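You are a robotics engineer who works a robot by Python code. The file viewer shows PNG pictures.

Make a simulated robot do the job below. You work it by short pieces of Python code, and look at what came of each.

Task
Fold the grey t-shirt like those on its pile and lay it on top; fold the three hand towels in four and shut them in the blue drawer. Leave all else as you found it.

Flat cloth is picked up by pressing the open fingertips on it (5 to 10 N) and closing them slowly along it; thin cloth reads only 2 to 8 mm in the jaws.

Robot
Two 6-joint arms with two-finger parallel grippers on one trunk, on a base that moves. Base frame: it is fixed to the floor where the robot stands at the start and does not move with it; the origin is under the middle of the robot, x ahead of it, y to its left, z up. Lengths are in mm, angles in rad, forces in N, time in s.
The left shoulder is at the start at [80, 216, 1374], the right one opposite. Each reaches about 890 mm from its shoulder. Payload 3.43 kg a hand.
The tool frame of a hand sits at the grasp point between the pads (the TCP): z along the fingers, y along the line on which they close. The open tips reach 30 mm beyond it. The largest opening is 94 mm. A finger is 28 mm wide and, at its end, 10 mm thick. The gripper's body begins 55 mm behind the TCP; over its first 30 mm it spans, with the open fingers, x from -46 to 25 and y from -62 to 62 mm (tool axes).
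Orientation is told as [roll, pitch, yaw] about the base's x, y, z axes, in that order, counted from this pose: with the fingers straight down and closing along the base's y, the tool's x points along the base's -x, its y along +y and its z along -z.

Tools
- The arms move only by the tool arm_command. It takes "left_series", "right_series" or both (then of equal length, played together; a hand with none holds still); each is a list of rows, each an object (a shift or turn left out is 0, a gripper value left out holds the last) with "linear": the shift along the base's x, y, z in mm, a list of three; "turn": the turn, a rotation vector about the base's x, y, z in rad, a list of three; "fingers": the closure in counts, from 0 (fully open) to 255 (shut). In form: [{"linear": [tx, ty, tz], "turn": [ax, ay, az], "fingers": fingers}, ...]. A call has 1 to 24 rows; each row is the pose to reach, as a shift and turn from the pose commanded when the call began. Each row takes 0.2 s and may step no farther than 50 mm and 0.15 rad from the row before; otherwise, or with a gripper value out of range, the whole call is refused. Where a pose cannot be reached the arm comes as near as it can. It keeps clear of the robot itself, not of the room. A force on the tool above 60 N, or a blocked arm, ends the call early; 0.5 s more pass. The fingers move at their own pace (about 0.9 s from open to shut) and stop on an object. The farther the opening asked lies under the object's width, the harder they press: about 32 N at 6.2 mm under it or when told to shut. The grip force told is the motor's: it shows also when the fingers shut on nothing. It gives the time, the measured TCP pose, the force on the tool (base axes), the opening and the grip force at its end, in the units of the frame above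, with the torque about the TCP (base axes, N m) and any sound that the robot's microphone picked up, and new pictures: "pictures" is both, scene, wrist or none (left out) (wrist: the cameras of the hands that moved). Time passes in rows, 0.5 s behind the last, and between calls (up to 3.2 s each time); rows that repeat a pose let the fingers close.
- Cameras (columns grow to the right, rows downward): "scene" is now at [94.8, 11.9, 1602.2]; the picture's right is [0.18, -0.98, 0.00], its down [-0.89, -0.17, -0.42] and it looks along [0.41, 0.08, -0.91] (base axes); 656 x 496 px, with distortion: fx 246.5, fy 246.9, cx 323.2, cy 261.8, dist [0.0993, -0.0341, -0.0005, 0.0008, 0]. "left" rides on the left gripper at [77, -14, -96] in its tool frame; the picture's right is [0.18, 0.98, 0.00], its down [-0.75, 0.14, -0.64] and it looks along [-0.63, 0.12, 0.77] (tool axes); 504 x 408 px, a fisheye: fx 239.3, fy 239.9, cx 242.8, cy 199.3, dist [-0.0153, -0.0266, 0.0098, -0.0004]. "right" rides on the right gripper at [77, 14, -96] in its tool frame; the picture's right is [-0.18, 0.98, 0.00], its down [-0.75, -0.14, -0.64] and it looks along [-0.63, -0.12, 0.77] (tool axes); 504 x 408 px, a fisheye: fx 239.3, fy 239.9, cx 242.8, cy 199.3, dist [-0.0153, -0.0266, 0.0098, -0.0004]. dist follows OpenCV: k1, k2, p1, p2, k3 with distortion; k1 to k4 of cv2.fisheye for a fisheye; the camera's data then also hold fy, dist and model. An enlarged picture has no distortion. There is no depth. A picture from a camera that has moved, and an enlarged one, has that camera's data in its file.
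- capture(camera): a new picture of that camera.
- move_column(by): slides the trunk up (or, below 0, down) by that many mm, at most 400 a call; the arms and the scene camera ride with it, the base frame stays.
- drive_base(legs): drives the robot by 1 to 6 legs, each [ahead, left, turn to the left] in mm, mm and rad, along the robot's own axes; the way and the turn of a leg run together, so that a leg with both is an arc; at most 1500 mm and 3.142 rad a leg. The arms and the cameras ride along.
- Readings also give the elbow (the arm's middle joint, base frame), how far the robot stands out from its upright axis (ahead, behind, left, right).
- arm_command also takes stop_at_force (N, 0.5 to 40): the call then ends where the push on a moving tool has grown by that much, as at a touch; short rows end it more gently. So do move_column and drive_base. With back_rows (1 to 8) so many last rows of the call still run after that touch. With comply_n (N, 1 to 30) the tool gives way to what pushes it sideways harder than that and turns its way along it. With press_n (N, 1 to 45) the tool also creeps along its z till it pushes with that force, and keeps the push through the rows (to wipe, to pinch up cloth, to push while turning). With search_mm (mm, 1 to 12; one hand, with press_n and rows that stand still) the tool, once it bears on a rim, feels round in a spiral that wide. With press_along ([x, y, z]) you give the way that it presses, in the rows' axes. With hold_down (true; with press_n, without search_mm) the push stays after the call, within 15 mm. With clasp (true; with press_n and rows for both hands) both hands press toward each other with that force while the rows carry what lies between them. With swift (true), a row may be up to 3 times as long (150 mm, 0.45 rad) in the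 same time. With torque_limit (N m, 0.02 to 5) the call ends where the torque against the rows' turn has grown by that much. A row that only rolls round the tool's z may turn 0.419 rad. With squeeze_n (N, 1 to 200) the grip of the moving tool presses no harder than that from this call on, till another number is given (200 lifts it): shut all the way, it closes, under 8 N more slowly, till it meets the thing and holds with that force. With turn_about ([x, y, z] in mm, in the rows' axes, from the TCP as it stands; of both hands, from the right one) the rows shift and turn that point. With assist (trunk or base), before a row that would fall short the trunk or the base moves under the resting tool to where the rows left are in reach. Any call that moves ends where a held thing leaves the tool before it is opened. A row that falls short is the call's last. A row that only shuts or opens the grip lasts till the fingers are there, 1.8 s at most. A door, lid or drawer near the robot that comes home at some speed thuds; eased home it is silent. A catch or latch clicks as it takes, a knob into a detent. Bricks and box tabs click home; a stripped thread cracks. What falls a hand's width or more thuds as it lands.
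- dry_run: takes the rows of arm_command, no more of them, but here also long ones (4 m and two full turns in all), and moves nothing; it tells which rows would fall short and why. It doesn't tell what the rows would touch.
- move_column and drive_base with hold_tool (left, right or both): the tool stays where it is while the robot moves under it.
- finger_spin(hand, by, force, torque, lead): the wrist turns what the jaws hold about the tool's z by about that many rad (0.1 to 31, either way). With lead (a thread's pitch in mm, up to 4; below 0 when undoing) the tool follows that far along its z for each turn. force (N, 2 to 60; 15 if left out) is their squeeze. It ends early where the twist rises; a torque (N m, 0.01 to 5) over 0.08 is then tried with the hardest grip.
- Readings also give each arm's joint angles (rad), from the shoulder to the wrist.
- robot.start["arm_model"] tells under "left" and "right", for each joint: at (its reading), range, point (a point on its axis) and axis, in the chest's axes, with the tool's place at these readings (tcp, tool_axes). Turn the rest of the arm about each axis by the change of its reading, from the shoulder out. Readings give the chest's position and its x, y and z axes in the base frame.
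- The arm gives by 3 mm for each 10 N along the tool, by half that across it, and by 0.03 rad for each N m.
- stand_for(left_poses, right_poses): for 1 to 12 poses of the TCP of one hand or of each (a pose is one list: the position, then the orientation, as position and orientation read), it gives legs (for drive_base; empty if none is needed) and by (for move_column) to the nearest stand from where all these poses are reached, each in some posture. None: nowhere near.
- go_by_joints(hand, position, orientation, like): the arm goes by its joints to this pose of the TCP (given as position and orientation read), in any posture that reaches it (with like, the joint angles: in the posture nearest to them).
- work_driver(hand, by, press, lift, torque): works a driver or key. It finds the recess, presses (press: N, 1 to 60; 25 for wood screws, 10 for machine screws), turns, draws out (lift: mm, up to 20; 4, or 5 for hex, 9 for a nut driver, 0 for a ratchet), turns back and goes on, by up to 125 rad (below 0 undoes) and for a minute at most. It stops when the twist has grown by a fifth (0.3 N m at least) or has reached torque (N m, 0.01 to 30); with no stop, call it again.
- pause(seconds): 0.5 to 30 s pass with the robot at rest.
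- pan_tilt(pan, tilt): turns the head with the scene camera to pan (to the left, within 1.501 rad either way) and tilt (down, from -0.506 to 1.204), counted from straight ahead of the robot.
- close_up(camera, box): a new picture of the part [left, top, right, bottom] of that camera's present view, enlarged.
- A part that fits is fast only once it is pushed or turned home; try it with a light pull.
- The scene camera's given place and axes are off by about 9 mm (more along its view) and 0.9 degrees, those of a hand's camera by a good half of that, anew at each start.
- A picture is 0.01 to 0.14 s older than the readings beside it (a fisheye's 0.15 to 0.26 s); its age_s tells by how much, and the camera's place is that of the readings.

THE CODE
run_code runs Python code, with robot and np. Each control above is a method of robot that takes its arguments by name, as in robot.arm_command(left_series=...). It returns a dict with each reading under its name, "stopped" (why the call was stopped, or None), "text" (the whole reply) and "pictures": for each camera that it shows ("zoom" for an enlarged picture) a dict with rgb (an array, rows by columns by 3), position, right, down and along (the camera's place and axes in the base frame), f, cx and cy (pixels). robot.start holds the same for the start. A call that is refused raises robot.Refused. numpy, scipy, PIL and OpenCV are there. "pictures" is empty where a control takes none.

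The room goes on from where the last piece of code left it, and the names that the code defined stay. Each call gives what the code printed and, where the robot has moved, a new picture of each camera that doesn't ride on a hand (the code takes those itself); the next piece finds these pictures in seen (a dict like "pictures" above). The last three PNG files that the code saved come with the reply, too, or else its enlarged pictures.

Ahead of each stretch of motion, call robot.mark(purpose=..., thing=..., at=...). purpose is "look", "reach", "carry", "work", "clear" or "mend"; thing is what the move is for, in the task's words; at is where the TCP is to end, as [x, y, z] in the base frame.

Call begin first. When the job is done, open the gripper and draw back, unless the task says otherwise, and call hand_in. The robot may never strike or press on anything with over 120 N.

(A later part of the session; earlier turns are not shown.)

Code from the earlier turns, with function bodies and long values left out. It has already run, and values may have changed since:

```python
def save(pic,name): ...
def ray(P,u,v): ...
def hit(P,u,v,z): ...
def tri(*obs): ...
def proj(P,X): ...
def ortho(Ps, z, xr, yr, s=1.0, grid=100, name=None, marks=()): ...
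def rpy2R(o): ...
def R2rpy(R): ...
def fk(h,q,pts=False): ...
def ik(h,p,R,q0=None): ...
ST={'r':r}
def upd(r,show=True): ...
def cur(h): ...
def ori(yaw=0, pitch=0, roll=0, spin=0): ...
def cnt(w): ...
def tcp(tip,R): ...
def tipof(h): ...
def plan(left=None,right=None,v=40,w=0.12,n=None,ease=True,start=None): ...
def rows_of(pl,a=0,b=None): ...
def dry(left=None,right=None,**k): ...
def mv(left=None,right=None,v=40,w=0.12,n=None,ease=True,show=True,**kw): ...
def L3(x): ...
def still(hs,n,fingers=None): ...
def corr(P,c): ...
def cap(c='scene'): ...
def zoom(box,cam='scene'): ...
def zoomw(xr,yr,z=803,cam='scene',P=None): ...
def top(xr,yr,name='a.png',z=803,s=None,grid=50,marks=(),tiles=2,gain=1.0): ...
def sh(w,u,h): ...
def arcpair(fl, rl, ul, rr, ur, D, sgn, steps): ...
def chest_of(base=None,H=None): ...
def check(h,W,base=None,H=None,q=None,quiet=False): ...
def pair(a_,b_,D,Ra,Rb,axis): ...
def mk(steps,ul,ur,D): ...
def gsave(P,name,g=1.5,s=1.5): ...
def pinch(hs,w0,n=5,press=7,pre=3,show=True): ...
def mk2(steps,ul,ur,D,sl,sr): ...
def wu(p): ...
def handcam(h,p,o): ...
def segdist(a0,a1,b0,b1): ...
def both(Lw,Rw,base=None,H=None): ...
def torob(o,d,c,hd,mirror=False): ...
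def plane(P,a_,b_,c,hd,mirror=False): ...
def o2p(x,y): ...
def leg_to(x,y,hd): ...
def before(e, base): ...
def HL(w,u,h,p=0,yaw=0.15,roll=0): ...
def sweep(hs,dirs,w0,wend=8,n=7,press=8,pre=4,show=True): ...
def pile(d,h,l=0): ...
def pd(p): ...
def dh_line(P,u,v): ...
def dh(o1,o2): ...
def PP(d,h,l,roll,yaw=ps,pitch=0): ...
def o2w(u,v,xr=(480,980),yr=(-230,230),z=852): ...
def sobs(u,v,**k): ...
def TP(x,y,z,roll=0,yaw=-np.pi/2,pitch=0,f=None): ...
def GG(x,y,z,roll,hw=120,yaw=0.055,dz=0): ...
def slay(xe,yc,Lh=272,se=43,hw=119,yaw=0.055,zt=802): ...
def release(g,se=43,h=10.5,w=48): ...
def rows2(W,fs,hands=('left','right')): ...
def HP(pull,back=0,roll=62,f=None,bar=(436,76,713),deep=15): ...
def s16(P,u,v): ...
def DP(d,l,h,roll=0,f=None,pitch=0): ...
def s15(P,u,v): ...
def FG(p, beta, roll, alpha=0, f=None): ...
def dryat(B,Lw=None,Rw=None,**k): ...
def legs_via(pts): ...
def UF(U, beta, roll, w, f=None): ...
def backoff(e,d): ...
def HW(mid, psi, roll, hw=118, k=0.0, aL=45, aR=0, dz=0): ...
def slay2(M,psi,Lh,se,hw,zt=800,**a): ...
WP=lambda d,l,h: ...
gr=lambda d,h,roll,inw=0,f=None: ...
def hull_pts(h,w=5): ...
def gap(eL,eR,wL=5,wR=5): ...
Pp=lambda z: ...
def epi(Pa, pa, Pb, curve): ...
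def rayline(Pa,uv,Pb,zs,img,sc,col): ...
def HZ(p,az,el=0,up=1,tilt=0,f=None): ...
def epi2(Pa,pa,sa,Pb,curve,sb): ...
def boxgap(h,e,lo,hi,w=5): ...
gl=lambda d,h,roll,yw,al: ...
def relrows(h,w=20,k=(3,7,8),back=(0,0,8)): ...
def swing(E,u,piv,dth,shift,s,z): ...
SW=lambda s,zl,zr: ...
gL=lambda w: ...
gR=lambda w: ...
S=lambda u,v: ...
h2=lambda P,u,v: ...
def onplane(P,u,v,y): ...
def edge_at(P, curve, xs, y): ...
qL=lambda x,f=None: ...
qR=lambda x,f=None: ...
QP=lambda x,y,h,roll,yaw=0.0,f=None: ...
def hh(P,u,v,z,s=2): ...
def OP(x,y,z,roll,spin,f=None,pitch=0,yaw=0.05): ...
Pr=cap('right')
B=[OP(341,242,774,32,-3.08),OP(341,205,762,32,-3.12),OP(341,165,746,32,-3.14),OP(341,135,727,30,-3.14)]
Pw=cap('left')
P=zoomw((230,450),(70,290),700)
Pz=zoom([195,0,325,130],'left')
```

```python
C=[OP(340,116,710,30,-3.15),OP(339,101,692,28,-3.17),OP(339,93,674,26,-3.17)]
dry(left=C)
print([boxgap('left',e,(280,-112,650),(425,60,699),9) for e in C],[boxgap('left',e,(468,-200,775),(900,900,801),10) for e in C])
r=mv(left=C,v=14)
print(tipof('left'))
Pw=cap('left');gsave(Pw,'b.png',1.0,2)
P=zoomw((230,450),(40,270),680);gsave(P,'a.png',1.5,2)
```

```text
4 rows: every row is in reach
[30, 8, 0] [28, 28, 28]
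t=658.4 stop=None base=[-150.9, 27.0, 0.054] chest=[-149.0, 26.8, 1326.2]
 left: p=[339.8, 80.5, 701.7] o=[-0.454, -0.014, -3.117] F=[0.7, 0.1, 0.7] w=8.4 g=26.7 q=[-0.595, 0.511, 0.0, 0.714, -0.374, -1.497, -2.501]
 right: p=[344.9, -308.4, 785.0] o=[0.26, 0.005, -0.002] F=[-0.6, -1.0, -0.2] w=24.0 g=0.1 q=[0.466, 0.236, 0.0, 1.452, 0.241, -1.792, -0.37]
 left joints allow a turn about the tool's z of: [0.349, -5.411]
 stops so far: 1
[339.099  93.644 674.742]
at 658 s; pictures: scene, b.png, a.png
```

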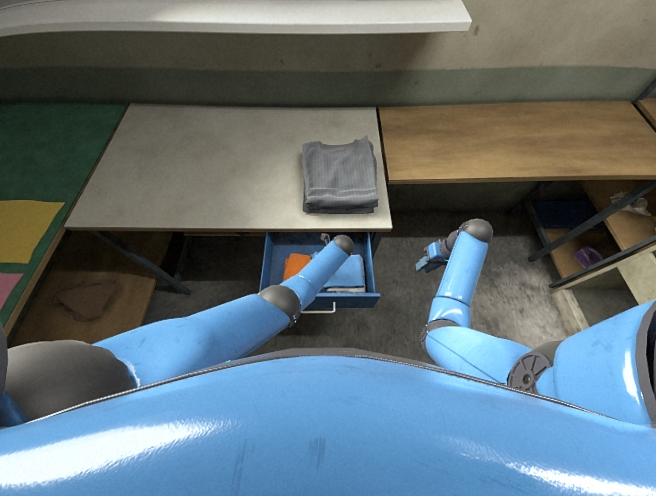

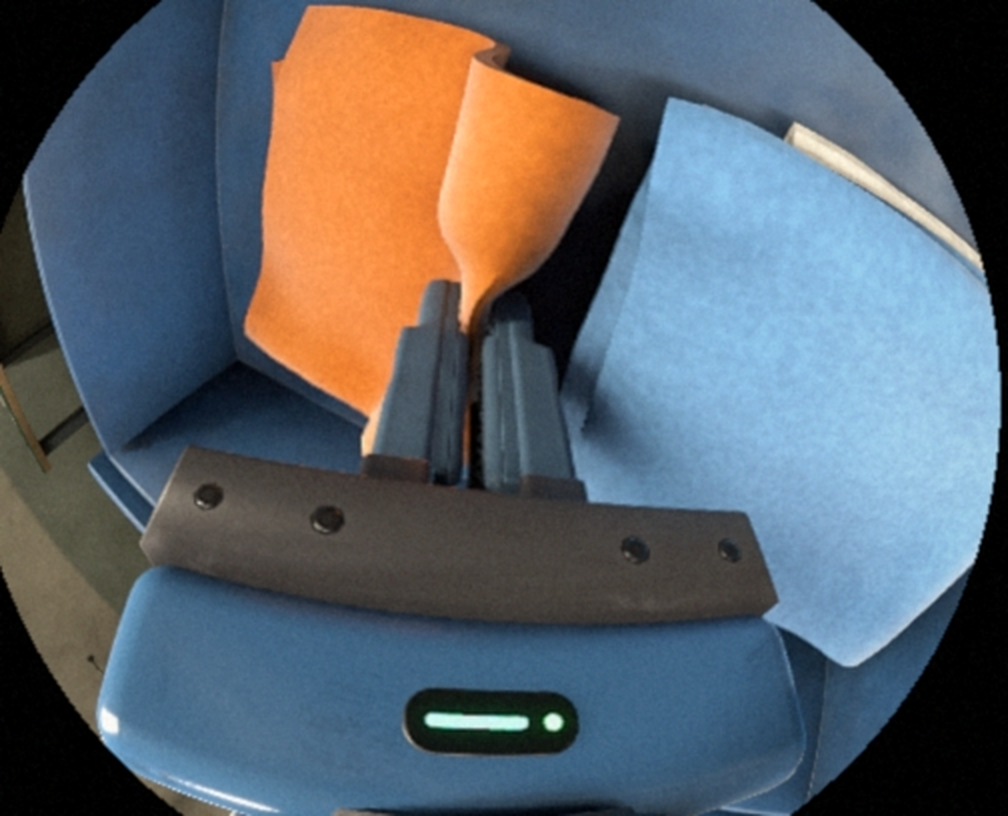

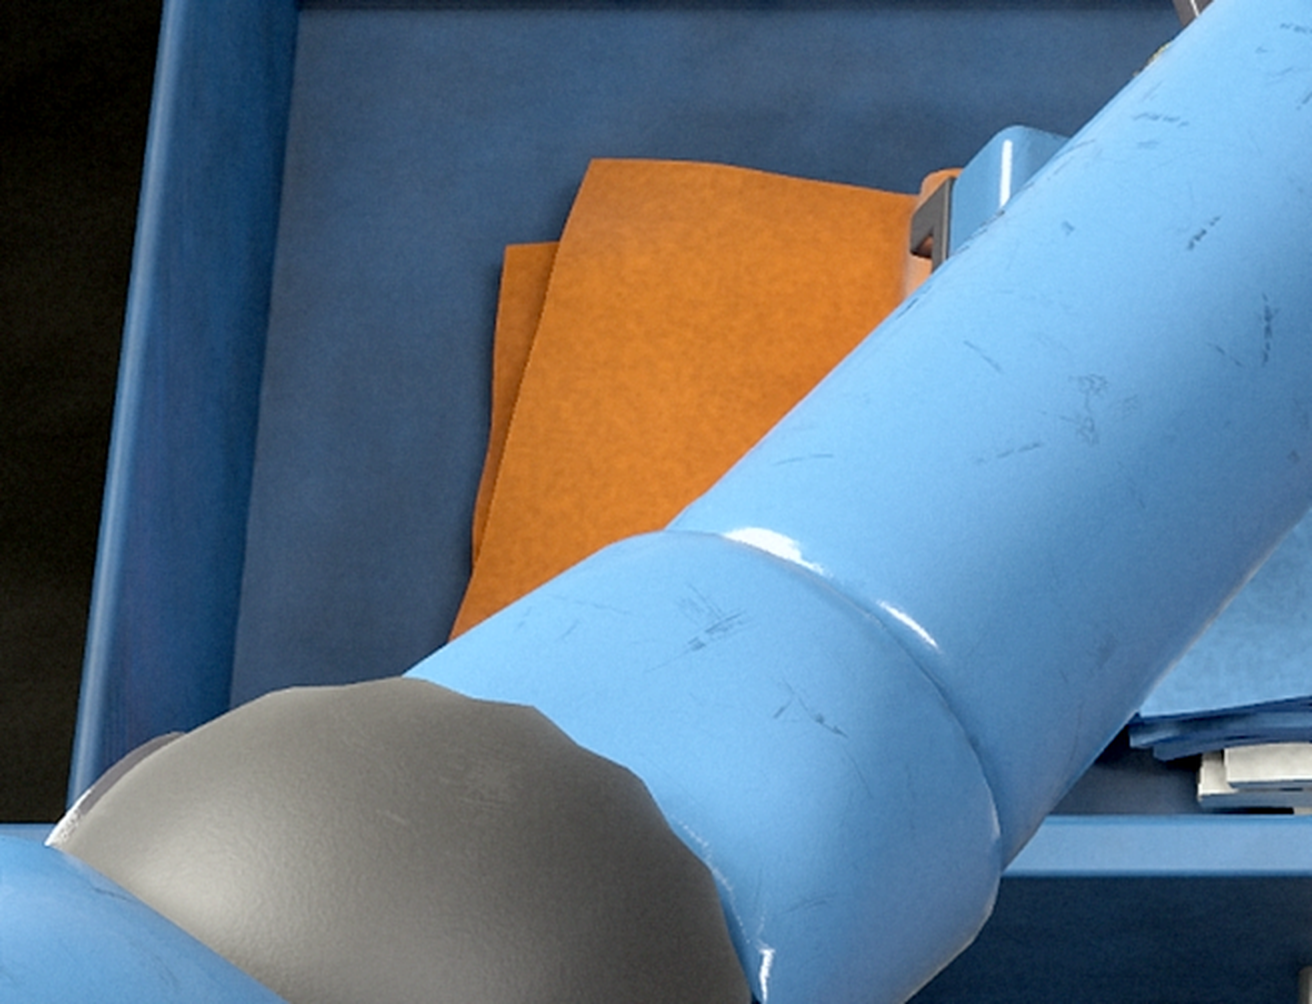

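```python
Pz=zoom([215,0,335,120],'left');gsave(Pz,'b.png',0.9,2)
Ps=zoomw((380,450),(50,130),690);gsave(Ps,'a.png',1.3,2)
print(Pw['position'])
for z in (655,670,685,700,715): print(z,[hh(Pw,u,v,z)[:2].tolist() for u,v in [(510,48),(470,62),(545,88),(618,117)]])
print('L1',hh(P,592,159,668),hh(Pw,307,6,668),tri(h2(P,592,159),h2(Pw,307,6)),'L2',tri(h2(P,506,245),h2(Pw,273,62)),'near',hh(Pw,245,332,668))
```

```text
[419.859  45.435 797.18 ]
655 [[424.0, 107.0], [417.0, 119.0], [414.0, 93.0], [412.0, 70.0]]
670 [[424.0, 101.0], [417.0, 112.0], [414.0, 88.0], [413.0, 67.0]]
685 [[423.0, 94.0], [418.0, 104.0], [415.0, 83.0], [413.0, 65.0]]
700 [[423.0, 88.0], [418.0, 96.0], [416.0, 78.0], [414.0, 62.0]]
715 [[422.0, 81.0], [418.0, 88.0], [416.0, 73.0], [415.0, 60.0]]
L1 [430. 187. 668.] [434. 182. 668.] (array([434.4, 188.8, 661.6]), [0.5, 0.5]) L2 (array([410.3, 207.7, 658.8]), [0.1, 0.1]) near [274. 217. 668.]
at 658 s; pictures: b.png, a.png
```

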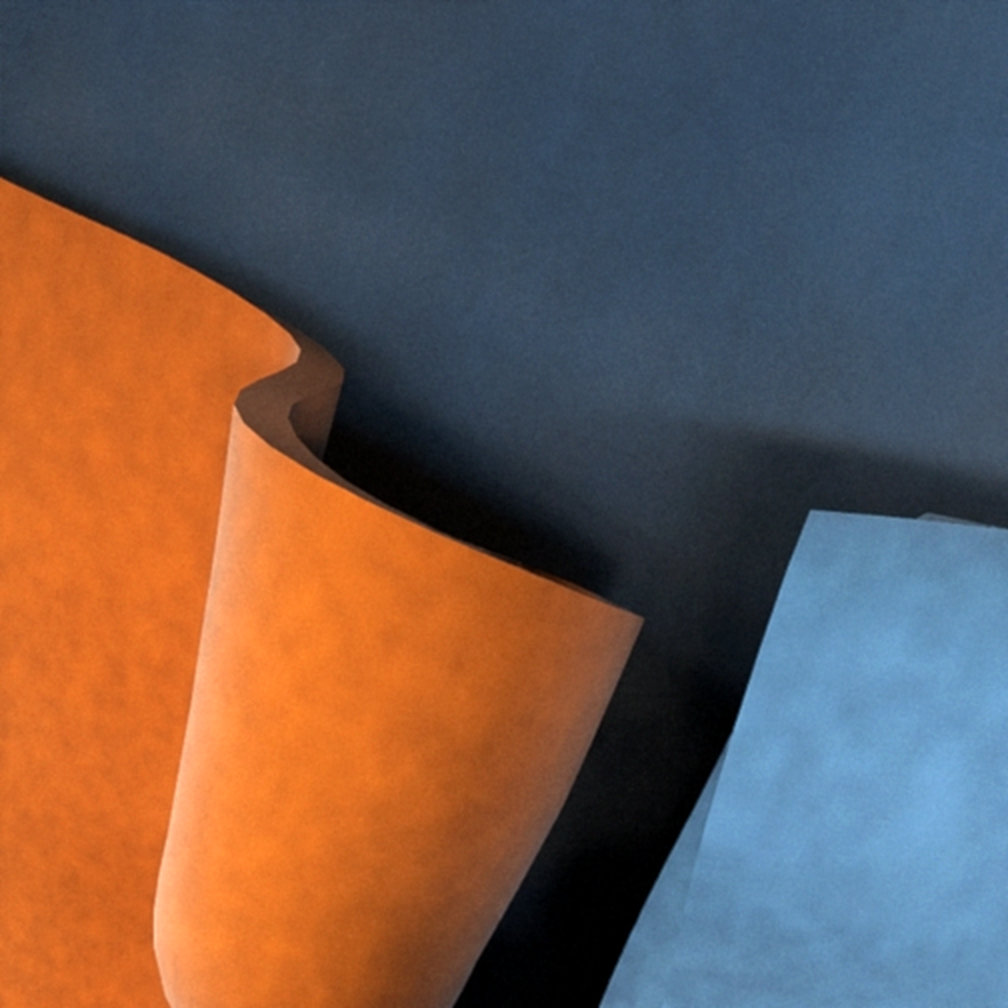

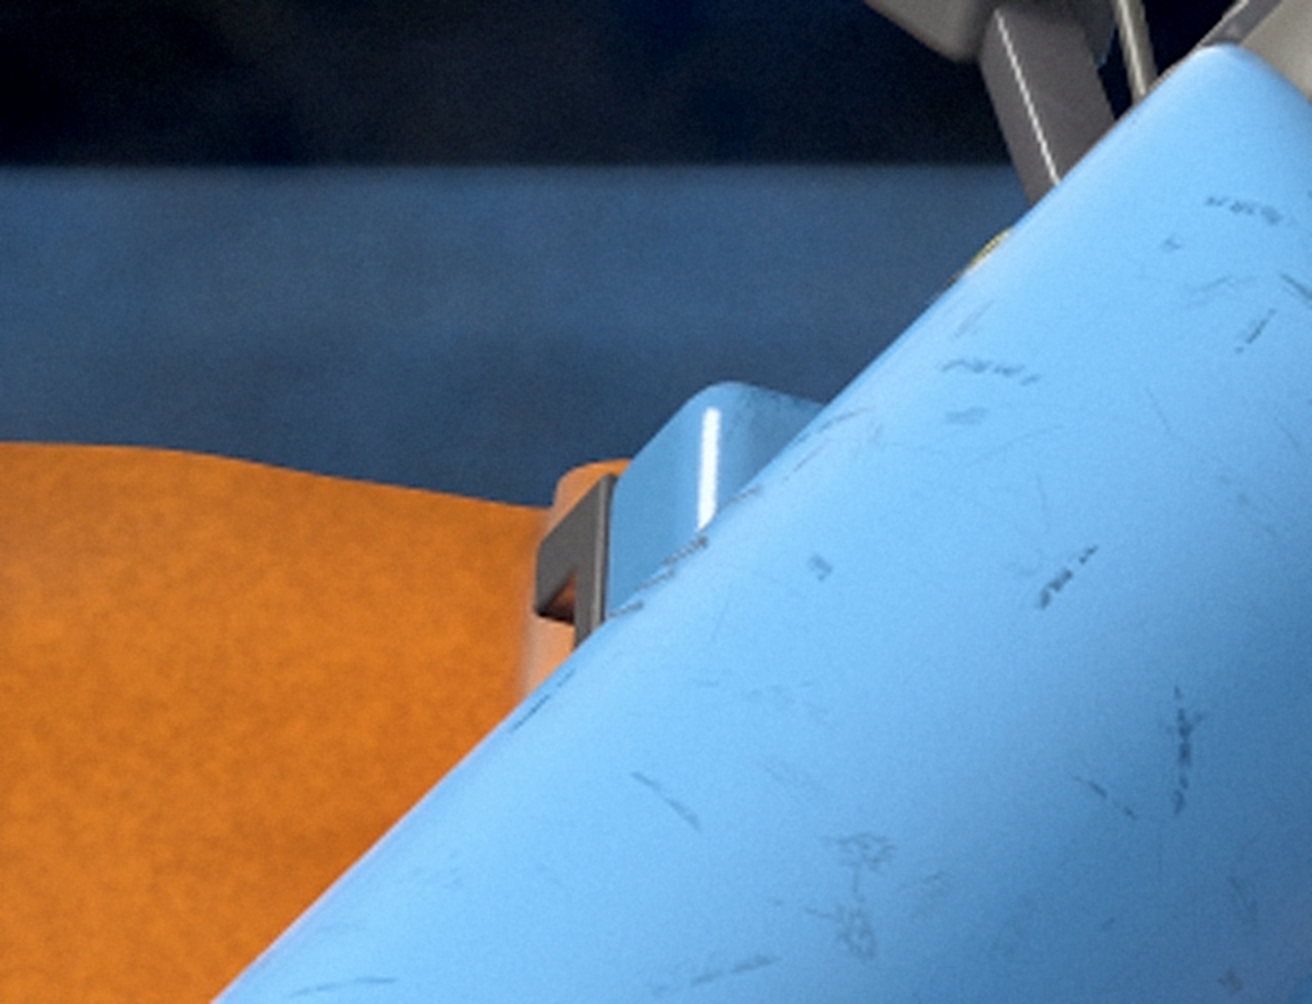

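```python
def reach(h,e,q0,H=None):
    return check(h,[e],H=H,q=q0,quiet=True)[0]
qL0=np.array([-0.2,0.3,0,1.8,0.6,-1.7,-0.3]);qR0=np.array([0.3,0.3,0,1.3,-2.0,-1.5,0.3])
print(ST['r']['right_joint angles'])
for x in (340,380):
  for rl_ in (-15,-30,-45,-60):
    ok=[z for z in range(900,1300,20) if reach('left',OP(x,30,z,rl_,0),qL0)[1]<1]
    print('L',x,rl_,ok[-1] if ok else None)
  for rr in (110,120,135,150):
    ok=[]
    for z in range(800,1300,20):
        q=np.array(ST['r']['right_joint angles'])
        o=check('right',[OP(x,20,z,a,0) for a in np.linspace(30,rr,6)],q=q,quiet=True)[-1]
        if o[1]<1: ok.append((z,o[0].round(2)))
    print('R',x,rr,ok[0] if ok else None,ok[-1][0] if ok else None)
```

```text
[0.466, 0.236, 0.0, 1.452, 0.241, -1.792, -0.37]
L 340 -15 900
L 340 -30 960
L 340 -45 1040
L 340 -60 1200
R 340 110 (860, array([ 0.09,  0.49,  0.  ,  0.33,  1.77, -1.87, -0.71])) 1280
R 340 120 (900, array([ 0.05,  0.44,  0.  ,  0.44,  1.96, -1.93, -0.61])) 1280
R 340 135 (960, array([-0.04,  0.37,  0.  ,  0.61,  2.28, -1.95, -0.47])) 1280
R 340 150 (1000, array([-0.16,  0.38,  0.  ,  0.6 ,  2.57, -2.  , -0.45])) 1280
L 380 -15 920
L 380 -30 960
L 380 -45 1060
L 380 -60 1240
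R 380 110 (900, array([ 0.09,  0.49,  0.  ,  0.5 ,  1.82, -1.83, -0.53])) 1280
R 380 120 (940, array([ 0.05,  0.47,  0.  ,  0.56,  2.01, -1.87, -0.47])) 1280
R 380 135 (980, array([-0.03,  0.52,  0.  ,  0.42,  2.26, -1.98, -0.5 ])) 1280
R 380 150 (1040, array([-0.14,  0.43,  0.  ,  0.67,  2.59, -1.9 , -0.36])) 1280
at 658 s; pictures: none, as the robot has not moved
```

```python
Lw=[OP(340,115,730,18,-3.1),OP(342,135,825,5,-2.8,pitch=3),OP(345,130,860,0,-1.6,pitch=9),OP(348,110,885,-12,-0.4,pitch=7),OP(350,70,970,-36,0,pitch=2),OP(350,35,1070,-53,0)]
Rw=[OP(345,-298,775,20,0),OP(345,-280,810,35,0),OP(346,-240,860,70,0,f=50),OP(348,-190,900,100,0,f=84),OP(350,-150,920,118,0),OP(350,-125,930,125,0)]
check('left',Lw);check('right',Rw)
print([gap(a,b) for a,b in zip(Lw,Rw)])
print([(boxgap('right',e,(200,-155,640),(600,-120,770),84),boxgap('right',e,(468,-200,775),(900,900,875),84)) for e in Rw])
print([boxgap('left',e,(468,-200,775),(900,900,801),10) for e in Lw])
dry(left=Lw,right=Rw,v=30,w=0.14)
```

```text
left [340.5, 105.7, 758.5] err 0.0 [-0.5   0.33  0.    1.22 -0.28 -1.7  -2.62] elbow [ 58. 180. 996.] wrist [344.  43. 954.]
left [340.6, 132.3, 854.8] err 0.0 [-0.37  0.24  0.    1.69 -0.11 -1.91 -2.47] elbow [ 35. 209. 983.] wrist [ 331.  114. 1059.]
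left [340.3, 129.8, 889.6] err 0.0 [-0.35  0.2   0.    1.85 -0.06 -1.9  -1.28] elbow [ 22. 215. 979.] wrist [ 308.  128. 1092.]
left [344.1, 116.1, 914.1] err 0.0 [-0.27  0.23  0.    1.89  0.18 -1.93 -0.06] elbow [ 33. 221. 981.] wrist [ 318.  157. 1113.]
left [348.3, 87.6, 994.3] err 0.0 [-0.15  0.31  0.    1.92  0.69 -2.    0.5 ] elbow [ 65. 233. 993.] wrist [ 337.  208. 1160.]
left [348.8, 58.9, 1088.1] err 0.0 [-0.11  0.4   0.    1.98  1.03 -1.96  0.74] elbow [  95.  236. 1008.] wrist [ 341.  222. 1211.]
right [345.5, -308.2, 803.2] err 0.0 [ 0.5   0.27  0.    1.45  0.32 -1.87 -0.42] elbow [  61. -241.  986.] wrist [ 349. -378.  996.]
right [345.9, -297.2, 834.6] err 0.0 [ 0.57  0.32  0.    1.39  0.56 -2.   -0.4 ] elbow [  73. -258.  995.] wrist [ 352. -415. 1002.]
right [347.4, -268.2, 870.3] err 27.0 [ 0.64  0.4   0.    1.04  1.1  -2.01 -0.37] elbow [  89. -281. 1008.] wrist [ 349. -453.  932.]
right [349.5, -219.5, 894.8] err 34.4 [ 0.57  0.36  0.    0.9   1.57 -2.01 -0.26] elbow [  84. -265. 1001.] wrist [ 337. -408.  868.]
right [351.3, -176.5, 905.9] err 32.0 [ 0.45  0.33  0.    0.8   1.87 -2.01 -0.24] elbow [  83. -244.  996.] wrist [ 334. -349.  827.]
right [351.2, -149.5, 912.8] err 27.7 [ 0.37  0.32  0.    0.76  2.   -2.01 -0.25] elbow [  85. -231.  994.] wrist [ 335. -313.  813.]
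[277.3, 336.4, 327.3, 263.3, 214.8, 211.4]
[(96, 120), (108, 117), (110, 113), (81, 98), (66, 70), (51, 68)]
[48, 110, 124, 132, 192, 277]
32 rows: left hand would fall short: row 21 (row 21: joint 5 at its end (1 is at the shoulder); short by 25.0 mm and 6.144 rad; another posture of the arm reaches the last pose; with assist the robot looks for a place from which the rows are in reach)
right hand would fall short: row 6, 7, 8, 9, 10, 11, 12, 13, 14, 15, 16, 17, 18, 19, 20, 21, 22, 23, 24 (row 6: joint 5 at its end (1 is at the shoulder); short by 8.0 mm and 0.07 rad; the last pose is in reach with the trunk moved by -100.0 mm; with assist the robot looks for a place from which the rows are in reach)
at 658 s; pictures: scene
```

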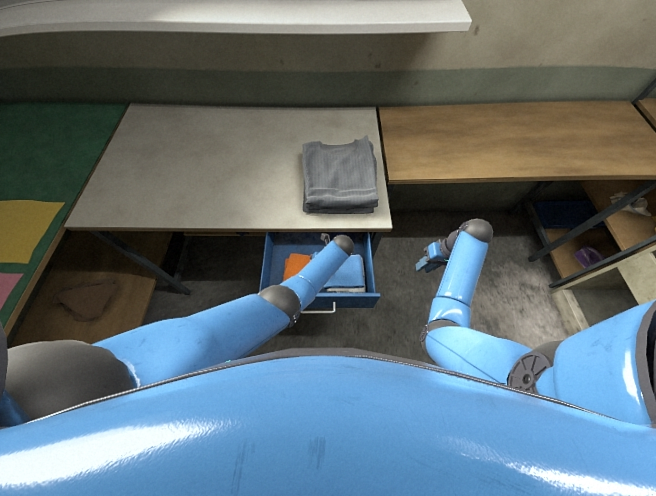

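```python
qR0=np.array([0.1,0.4,0,0.9,2.1,-1.9,-0.4]);qL0=np.array([-0.11,0.4,0,1.98,1.03,-1.96,0.74])
for x in (320,380):
  for y in (-80,-20,40,100):
    print('R x',x,'y',y,[(z,[round(float(reach('right',OP(x,y,z,rr,0),qR0)[0][5]),2) if reach('right',OP(x,y,z,rr,0),qR0)[1]<1 else None for rr in (115,130)]) for z in (940,980,1020,1060)])
for x in (320,380):
  for y in (30,90,150):
    print('L x',x,'y',y,[(z,[round(float(reach('left',OP(x,y,z,rr,0),qL0)[0][5]),2) if reach('left',OP(x,y,z,rr,0),qL0)[1]<1 else None for rr in (-45,-60,-75)]) for z in (1020,1070,1120)])
```

```text
R x 320 y -80 [(940, [-1.99, None]), (980, [-1.94, -1.99]), (1020, [-1.88, -1.9]), (1060, [-1.83, -1.81])]
R x 320 y -20 [(940, [-1.86, -1.98]), (980, [-1.8, -1.87]), (1020, [-1.75, -1.77]), (1060, [-1.69, -1.69])]
R x 320 y 40 [(940, [-1.72, -1.88]), (980, [-1.66, -1.76]), (1020, [-1.6, -1.66]), (1060, [-1.55, -1.57])]
R x 320 y 100 [(940, [-1.59, -1.8]), (980, [-1.53, -1.66]), (1020, [-1.47, -1.56]), (1060, [-1.41, -1.46])]
R x 380 y -80 [(940, [-2.01, None]), (980, [-1.94, None]), (1020, [-1.88, -1.93]), (1060, [-1.82, -1.83])]
R x 380 y -20 [(940, [-1.88, None]), (980, [-1.82, -1.94]), (1020, [-1.76, -1.82]), (1060, [-1.7, -1.72])]
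R x 380 y 40 [(940, [-1.77, None]), (980, [-1.7, -1.85]), (1020, [-1.63, -1.72]), (1060, [-1.58, -1.62])]
R x 380 y 100 [(940, [-1.67, None]), (980, [-1.58, -1.79]), (1020, [-1.52, -1.64]), (1060, [-1.46, -1.54])]
L x 320 y 30 [(1020, [-1.99, -1.81, -1.67]), (1070, [None, -1.88, -1.7]), (1120, [None, -1.94, -1.73])]
L x 320 y 90 [(1020, [None, -1.92, -1.8]), (1070, [None, -1.98, -1.82]), (1120, [None, None, -1.84])]
L x 320 y 150 [(1020, [None, None, -1.92]), (1070, [None, None, -1.94]), (1120, [None, None, -1.95])]
L x 380 y 30 [(1020, [-1.94, -1.78, -1.65]), (1070, [None, -1.84, -1.68]), (1120, [None, -1.9, -1.71])]
L x 380 y 90 [(1020, [None, -1.88, -1.76]), (1070, [None, -1.93, -1.79]), (1120, [None, -1.98, -1.81])]
L x 380 y 150 [(1020, [None, -1.97, -1.88]), (1070, [None, None, -1.9]), (1120, [None, None, -1.91])]
at 658 s; pictures: none, as the robot has not moved
```

```python
Lw=[OP(340,115,730,18,-3.1),OP(342,135,825,5,-2.8,pitch=3),OP(345,130,860,0,-1.6,pitch=9),OP(346,112,885,-12,-0.4,pitch=8),OP(346,75,975,-40,0,pitch=4),OP(345,45,1085,-58,0)]
Rw=[OP(345,-290,770,20,0),OP(345,-255,800,30,0,pitch=2),OP(345,-205,835,45,0,f=50,pitch=5),OP(345,-155,870,68,0,f=84,pitch=7),OP(345,-115,910,95,0,pitch=5),OP(345,-75,950,116,0,pitch=2)]
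check('left',Lw);check('right',Rw)
print([gap(a,b) for a,b in zip(Lw,Rw)])
print([(boxgap('right',e,(200,-155,640),(600,-120,770),84),boxgap('right',e,(468,-200,775),(900,900,875),84)) for e in Rw])
```

```text
left [340.5, 105.7, 758.5] err 0.0 [-0.5   0.33  0.    1.22 -0.28 -1.7  -2.62] elbow [ 58. 180. 996.] wrist [344.  43. 954.]
left [340.6, 132.3, 854.8] err 0.0 [-0.37  0.24  0.    1.69 -0.11 -1.91 -2.47] elbow [ 35. 209. 983.] wrist [ 331.  114. 1059.]
left [340.3, 129.8, 889.6] err 0.0 [-0.35  0.2   0.    1.85 -0.06 -1.9  -1.28] elbow [ 22. 215. 979.] wrist [ 308.  128. 1092.]
left [341.6, 118.0, 914.1] err 0.0 [-0.27  0.21  0.    1.91  0.18 -1.92 -0.07] elbow [ 28. 222. 980.] wrist [ 312.  159. 1113.]
left [343.4, 94.2, 997.9] err 0.0 [-0.11  0.28  0.    1.96  0.75 -1.96  0.47] elbow [ 54. 239. 988.] wrist [ 326.  225. 1155.]
left [343.7, 70.4, 1100.9] err 0.0 [-0.06  0.39  0.    2.    1.13 -1.93  0.75] elbow [  90.  245. 1005.] wrist [ 335.  244. 1210.]
right [345.5, -300.2, 798.2] err 0.0 [ 0.48  0.26  0.    1.45  0.32 -1.86 -0.41] elbow [  58. -237.  985.] wrist [ 349. -370.  991.]
right [344.8, -270.0, 826.0] err 0.0 [ 0.49  0.25  0.    1.5   0.51 -1.94 -0.36] elbow [  55. -237.  984.] wrist [ 344. -373. 1003.]
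right [344.2, -226.3, 856.1] err 0.0 [ 0.5   0.23  0.    1.51  0.79 -1.98 -0.29] elbow [  50. -235.  982.] wrist [ 339. -372. 1000.]
right [345.0, -182.8, 881.2] err 0.0 [ 0.49  0.25  0.    1.35  1.17 -1.99 -0.27] elbow [  57. -238.  985.] wrist [ 345. -373.  957.]
right [346.7, -144.8, 907.4] err 1.3 [ 0.43  0.3   0.    1.06  1.57 -2.01 -0.28] elbow [  76. -237.  992.] wrist [ 358. -348.  890.]
right [346.8, -101.9, 936.9] err 0.0 [ 0.29  0.3   0.    0.91  1.93 -1.99 -0.25] elbow [  82. -218.  992.] wrist [ 359. -286.  847.]
[270.6, 303.3, 296.9, 235.8, 190.7, 173.5]
[(87, 116), (78, 111), (81, 102), (54, 85), (71, 71), (65, 68)]
at 658 s; pictures: none, as the robot has not moved
```

```python
Rw[4]=OP(345,-112,912,95,0,pitch=8);Rw[5]=OP(345,-75,950,116,0,pitch=3)
robot.mark(purpose='mend',thing='orange hand towel',at=L3(Lw[-1][0]))
r=mv(left=Lw,right=Rw,v=32,w=0.14)
print(tipof('left'),tipof('right'))
Pw=cap('left');gsave(Pw,'b.png',1.0,2)
Pr=cap('right');gsave(Pr,'c.png',1.0,2)
P=zoomw((230,450),(-110,110),1020);gsave(P,'a.png',1.3,2)
```

```text
t=666.3 stop=None base=[-150.9, 27.0, 0.054] chest=[-148.8, 26.9, 1326.2]
 left: p=[343.9, 70.7, 1100.0] o=[-1.007, -0.003, 0.051] F=[0.8, 0.5, 1.7] w=8.1 g=24.6 q=[-0.059, 0.384, 0.0, 2.0, 1.126, -1.932, 0.744]
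 right: p=[346.8, -102.3, 936.4] o=[2.028, -0.054, 0.047] F=[-1.4, -2.5, -1.4] w=84.0 g=0.0 q=[0.291, 0.311, 0.0, 0.901, 1.925, -1.997, -0.269]
 left joints allow a turn about the tool's z of: [3.665, -2.269]
 right joints allow a turn about the tool's z of: [3.142, -2.618]
 stops so far: 1
[ 345.241   45.378 1083.968] [344.821 -75.445 949.624]
at 668 s; pictures: scene, b.png, c.png, a.png
```

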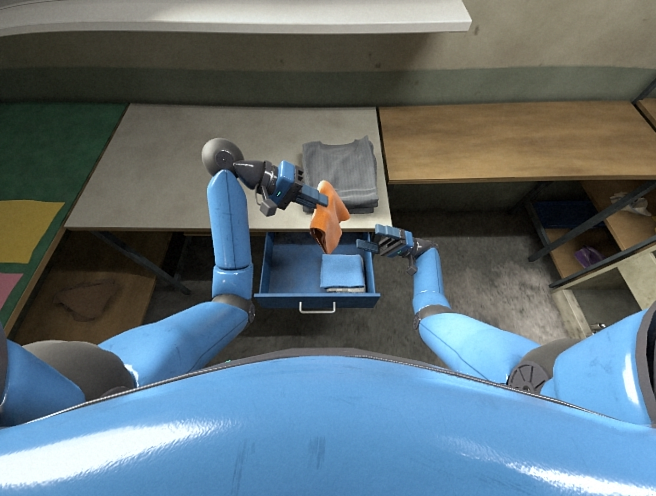

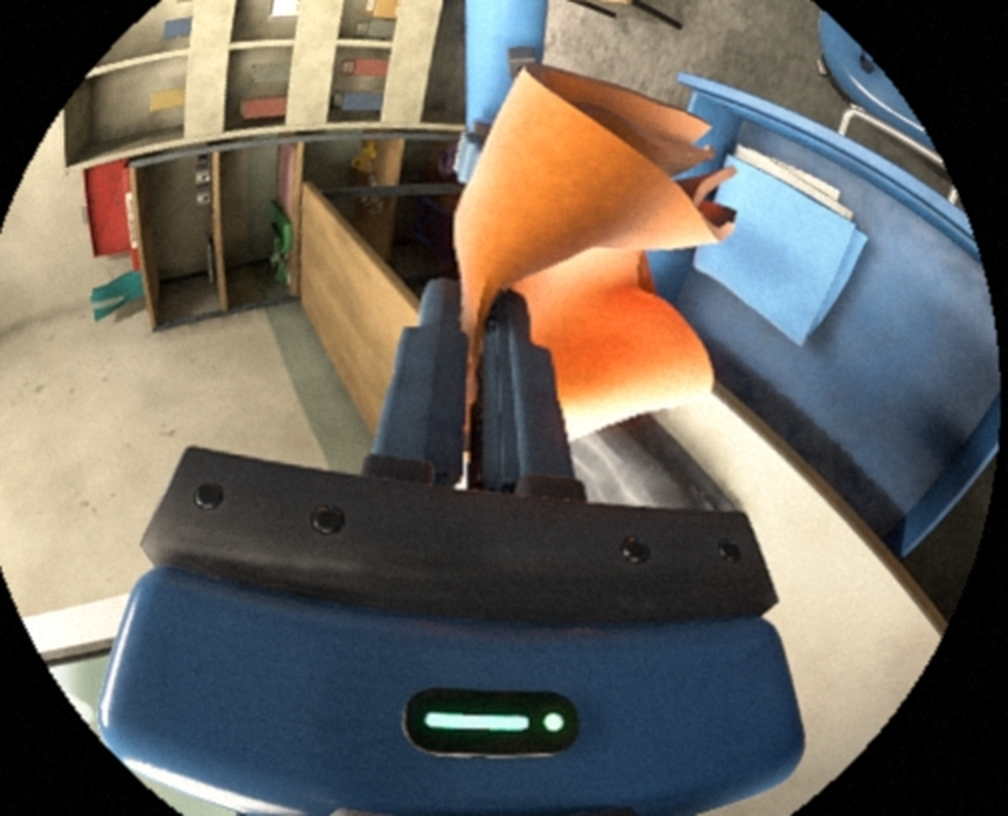

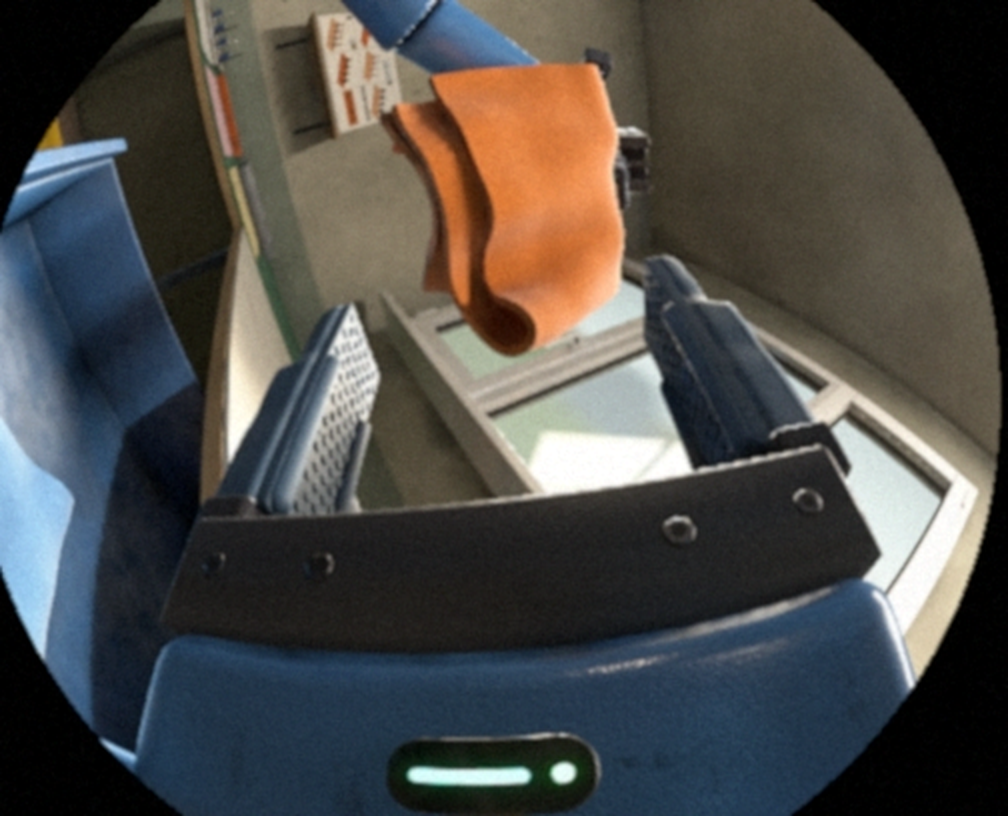

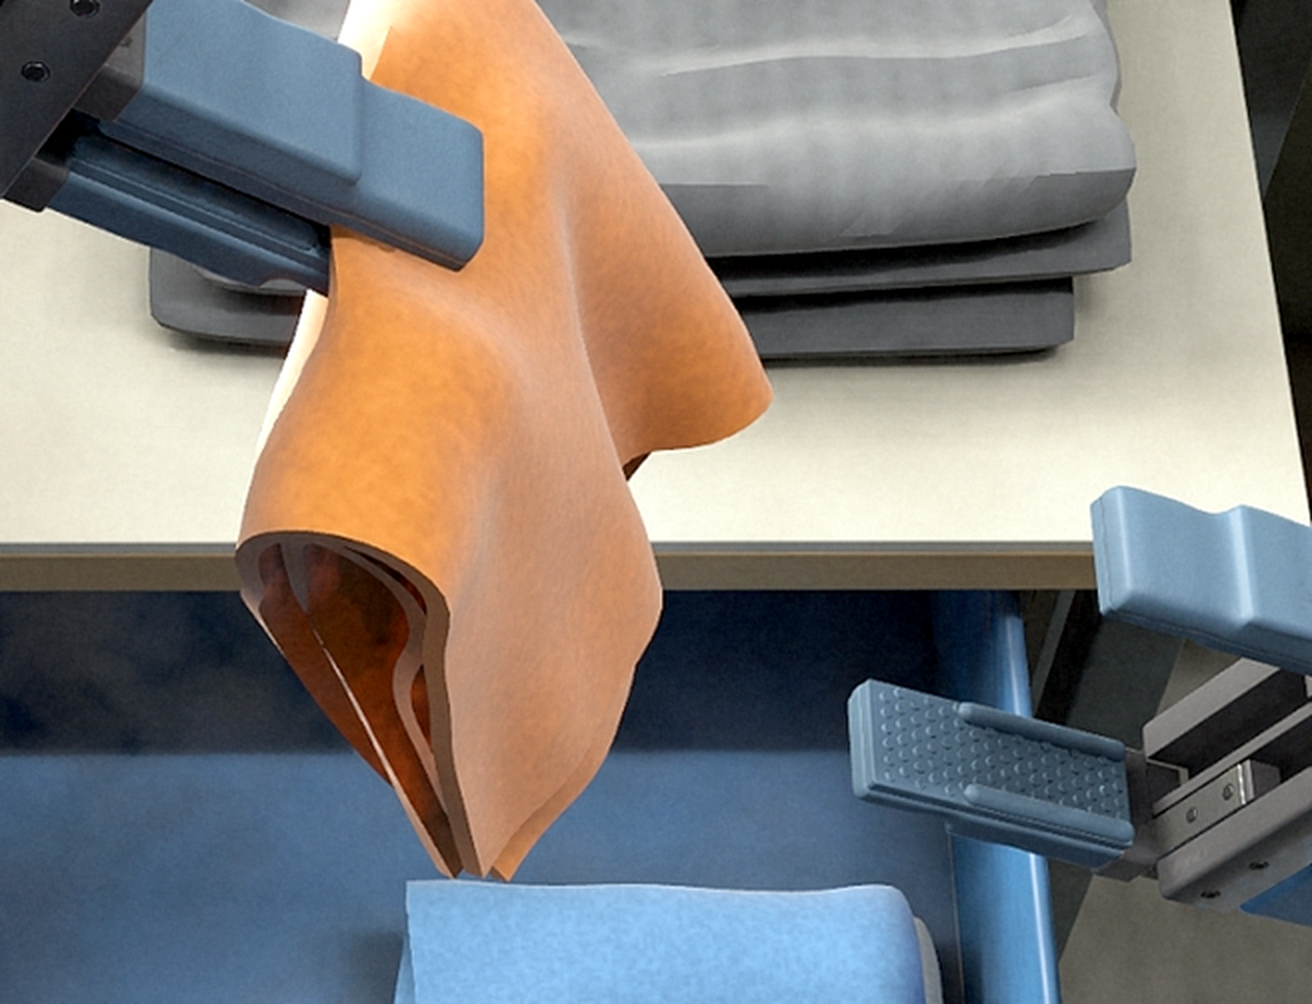

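```python
Zr=zoom([175,20,325,190],'right');gsave(Zr,'c.png',1.1,2)
Zl=zoom([250,20,400,220],'left');gsave(Zl,'b.png',1.1,2)
Zs=zoomw((250,430),(-30,80),1020);gsave(Zs,'a.png',1.3,2)
print(Zr['position'],Zl['position'])
```

```text
[ 280.422 -192.906  898.415] [ 259.986  146.249 1162.764]
at 668 s; pictures: c.png, b.png, a.png
```

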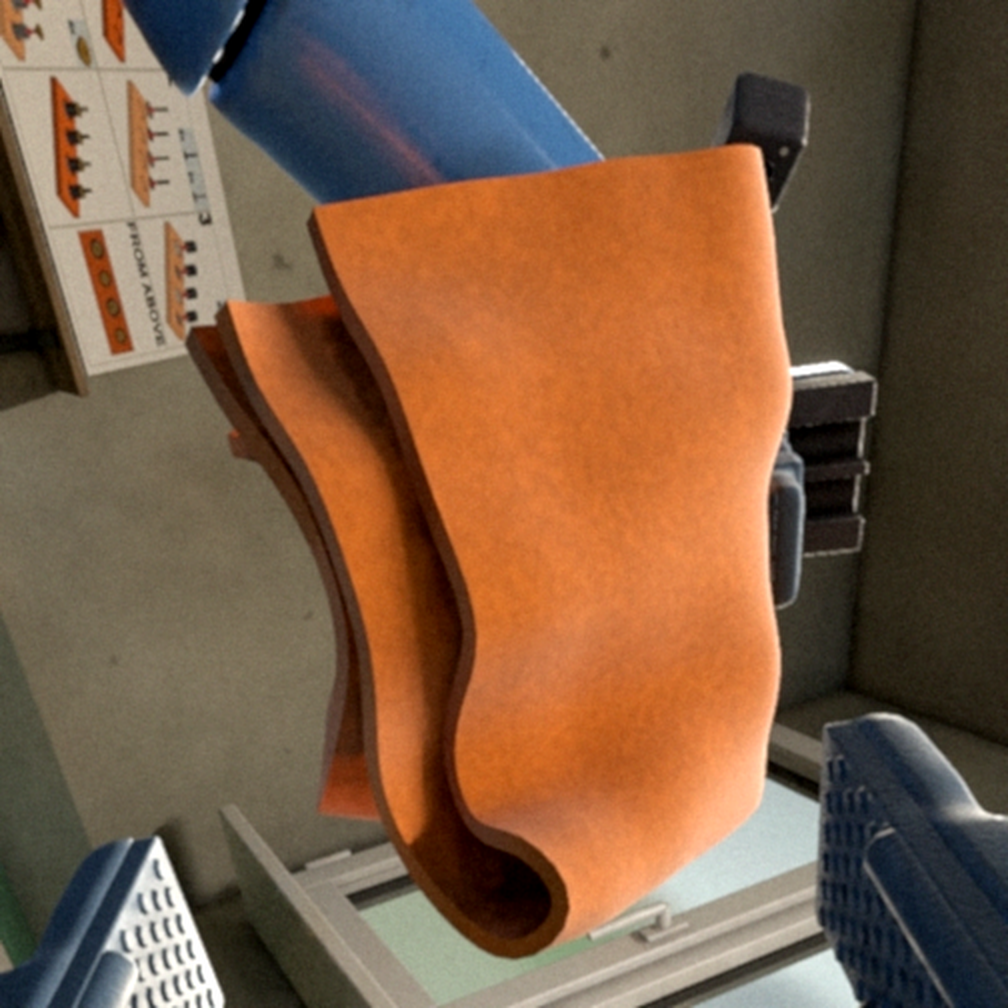

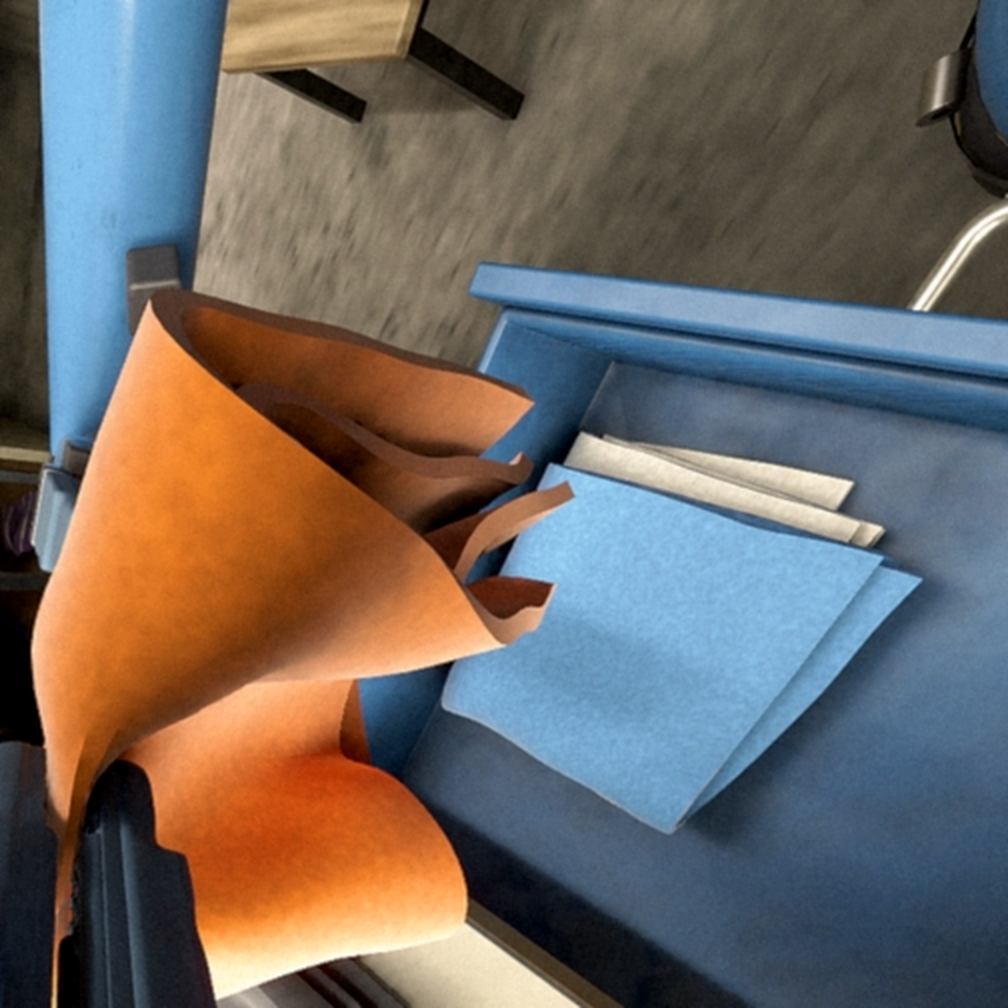

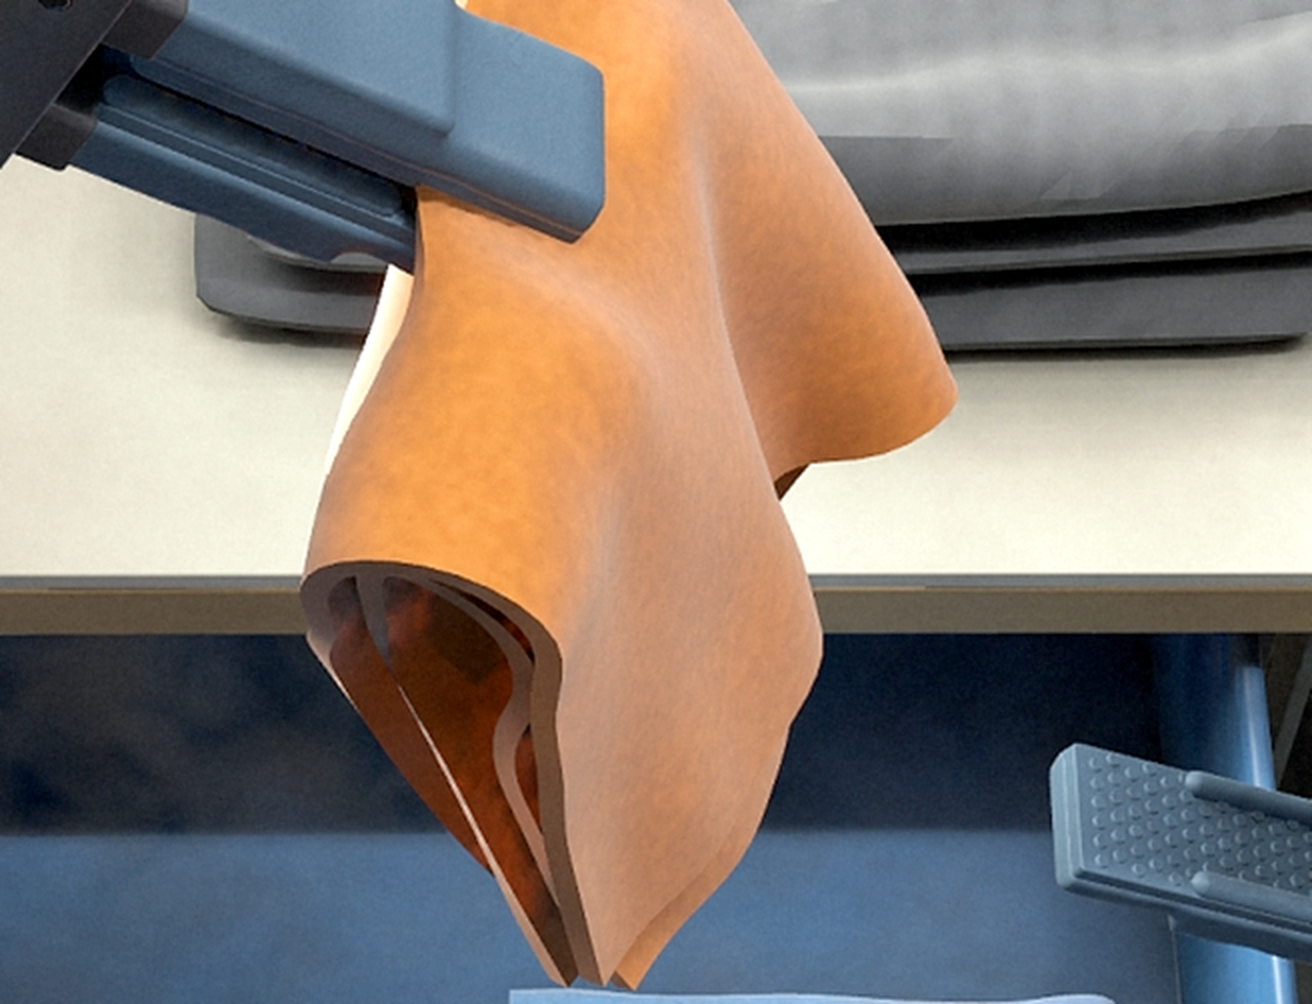

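```python
print('L1',tri(h2(Zr,315,210),h2(Zl,530,396),h2(Zs,600,985)))
print('L2',tri(h2(Zr,226,304),h2(Zl,525,460),h2(Zs,632,990)))
print('L3',tri(h2(Zr,192,332),h2(Zl,571,490),h2(Zs,570,985)))
print('L4',tri(h2(Zr,231,437),h2(Zl,554,587)))
cL1=[(320,215),(345,290),(385,370),(415,460),(450,560),(474,630),(465,700),(455,760),(470,815),(520,835),(560,880),(566,920)]
for p in [(720,850),(770,780),(795,715),(822,660),(815,590),(790,520),(810,463),(900,450),(955,400)]:
    print('L1 edge',p,epi2(Zs,p,2,Zr,cL1,2))
print('far L3/4',tri(h2(Zr,325,812),h2(Zl,467,915)))
print('near apex',tri(h2(Zs,400,560),h2(Zl,155,295),h2(Zr,750,148)))
```

```text
L1 (array([263.7,  34.3, 979.3]), [0.8, 1.4, 0.9])
L2 (array([275.2,  28.5, 957.7]), [0.6, 0.9, 0.5])
L3 (array([278.1,  39.8, 953. ]), [0.8, 1.5, 1.0])
L4 (array([296.1,  52.8, 959.1]), [1.1, 1.1])
L1 edge (720, 850) (array([290.7,  14.1, 980.6]), 0.0, array([388., 379.]))
L1 edge (770, 780) (array([304.9,   5.9, 980.6]), 0.1, array([418., 469.]))
L1 edge (795, 715) (array([317.7,   1.9, 981.9]), 0.0, array([445., 546.]))
L1 edge (822, 660) (array([328.6,  -2.5, 982.7]), 0.1, array([467., 610.]))
L1 edge (815, 590) (array([345. ,  -1.2, 980.3]), 0.0, array([465., 697.]))
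L1 edge (790, 520) (array([361.2,   3.3, 978.3]), 0.1, array([458., 772.]))
L1 edge (810, 463) (array([372. ,   0.1, 980.8]), 0.1, array([482., 820.]))
L1 edge (900, 450) (array([373.6, -15.9, 983.8]), 0.0, array([531., 847.]))
L1 edge (955, 400) (array([384.2, -25.6, 985.1]), 0.0, array([564., 908.]))
far L3/4 (array([383.7,  78.5, 961.3]), [8.6, 8.6])
near apex (array([ 262.8,   64.3, 1100.9]), [0.8, 1.1, 1.4])
at 668 s; pictures: none, as the robot has not moved
```

```python
cL3=[(190,345),(215,395),(255,455),(295,515),(322,575),(336,640),(334,700),(325,760),(319,808)]
cL2=[(222,320),(245,385),(290,455),(325,520),(352,600),(370,680),(374,750),(390,830),(430,905),(500,950)]
for p in [(358,684),(365,725),(370,762),(343,745),(350,700),(420,800),(455,850),(467,900),(505,645),(540,625)]:
    print(p,epi2(Zl,p,2,Zr,cL3,2))
for p in [(690,910),(740,860),(755,830)]:
    print('L2',p,epi2(Zs,p,2,Zr,cL2,2))
for u,v in cL2: print('L2@960',hh(Zr,u,v,959))
for u,v in cL3: print('L3@955',hh(Zr,u,v,955))
```

```text
(358, 684) (array([338.5,  15.9, 959.8]), 0.0, array([335., 674.]))
(365, 725) (array([347.1,  25.2, 960.8]), 0.0, array([333., 704.]))
(370, 762) (array([355.9,  32.3, 960.1]), 0.0, array([329., 737.]))
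(343, 745) (array([360.8,  15.5, 951.4]), 0.0, array([321., 790.]))
(350, 700) (array([344.9,  14.1, 957.1]), 0.0, array([332., 711.]))
(420, 800) (array([350.6,  58.2, 972.1]), 0.0, array([335., 676.]))
(455, 850) (array([353. ,  76.5, 978.2]), 0.0, array([335., 664.]))
(467, 900) (array([360.8,  87.2, 980.2]), 0.1, array([335., 684.]))
(505, 645) (array([308.7,  53.8, 967.2]), 0.0, array([279., 491.]))
(540, 625) (array([302. ,  57.8, 965. ]), 0.0, array([256., 457.]))
L2 (690, 910) (array([292. ,  18.4, 957.5]), 0.0, array([262., 412.]))
L2 (740, 860) (array([301.5,   9.9, 959.3]), 0.0, array([299., 472.]))
L2 (755, 830) (array([306.9,   7.5, 960.6]), 0.0, array([317., 505.]))
L2@960 [278.  37. 959.]
L2@960 [288.  31. 959.]
L2@960 [299.  12. 959.]
L2@960 [308.  -1. 959.]
L2@960 [321.  -7. 959.]
L2@960 [334.  -8. 959.]
L2@960 [349.  -2. 959.]
L2@960 [366.  -2. 959.]
L2@960 [377. -19. 959.]
L2@960 [372. -51. 959.]
L3@955 [281.  50. 955.]
L3@955 [289.  40. 955.]
L3@955 [298.  21. 955.]
L3@955 [307.   3. 955.]
L3@955 [316.  -5. 955.]
L3@955 [327.  -6. 955.]
L3@955 [340.   4. 955.]
L3@955 [357.  21. 955.]
L3@955 [373.  36. 955.]
at 668 s; pictures: none, as the robot has not moved
```

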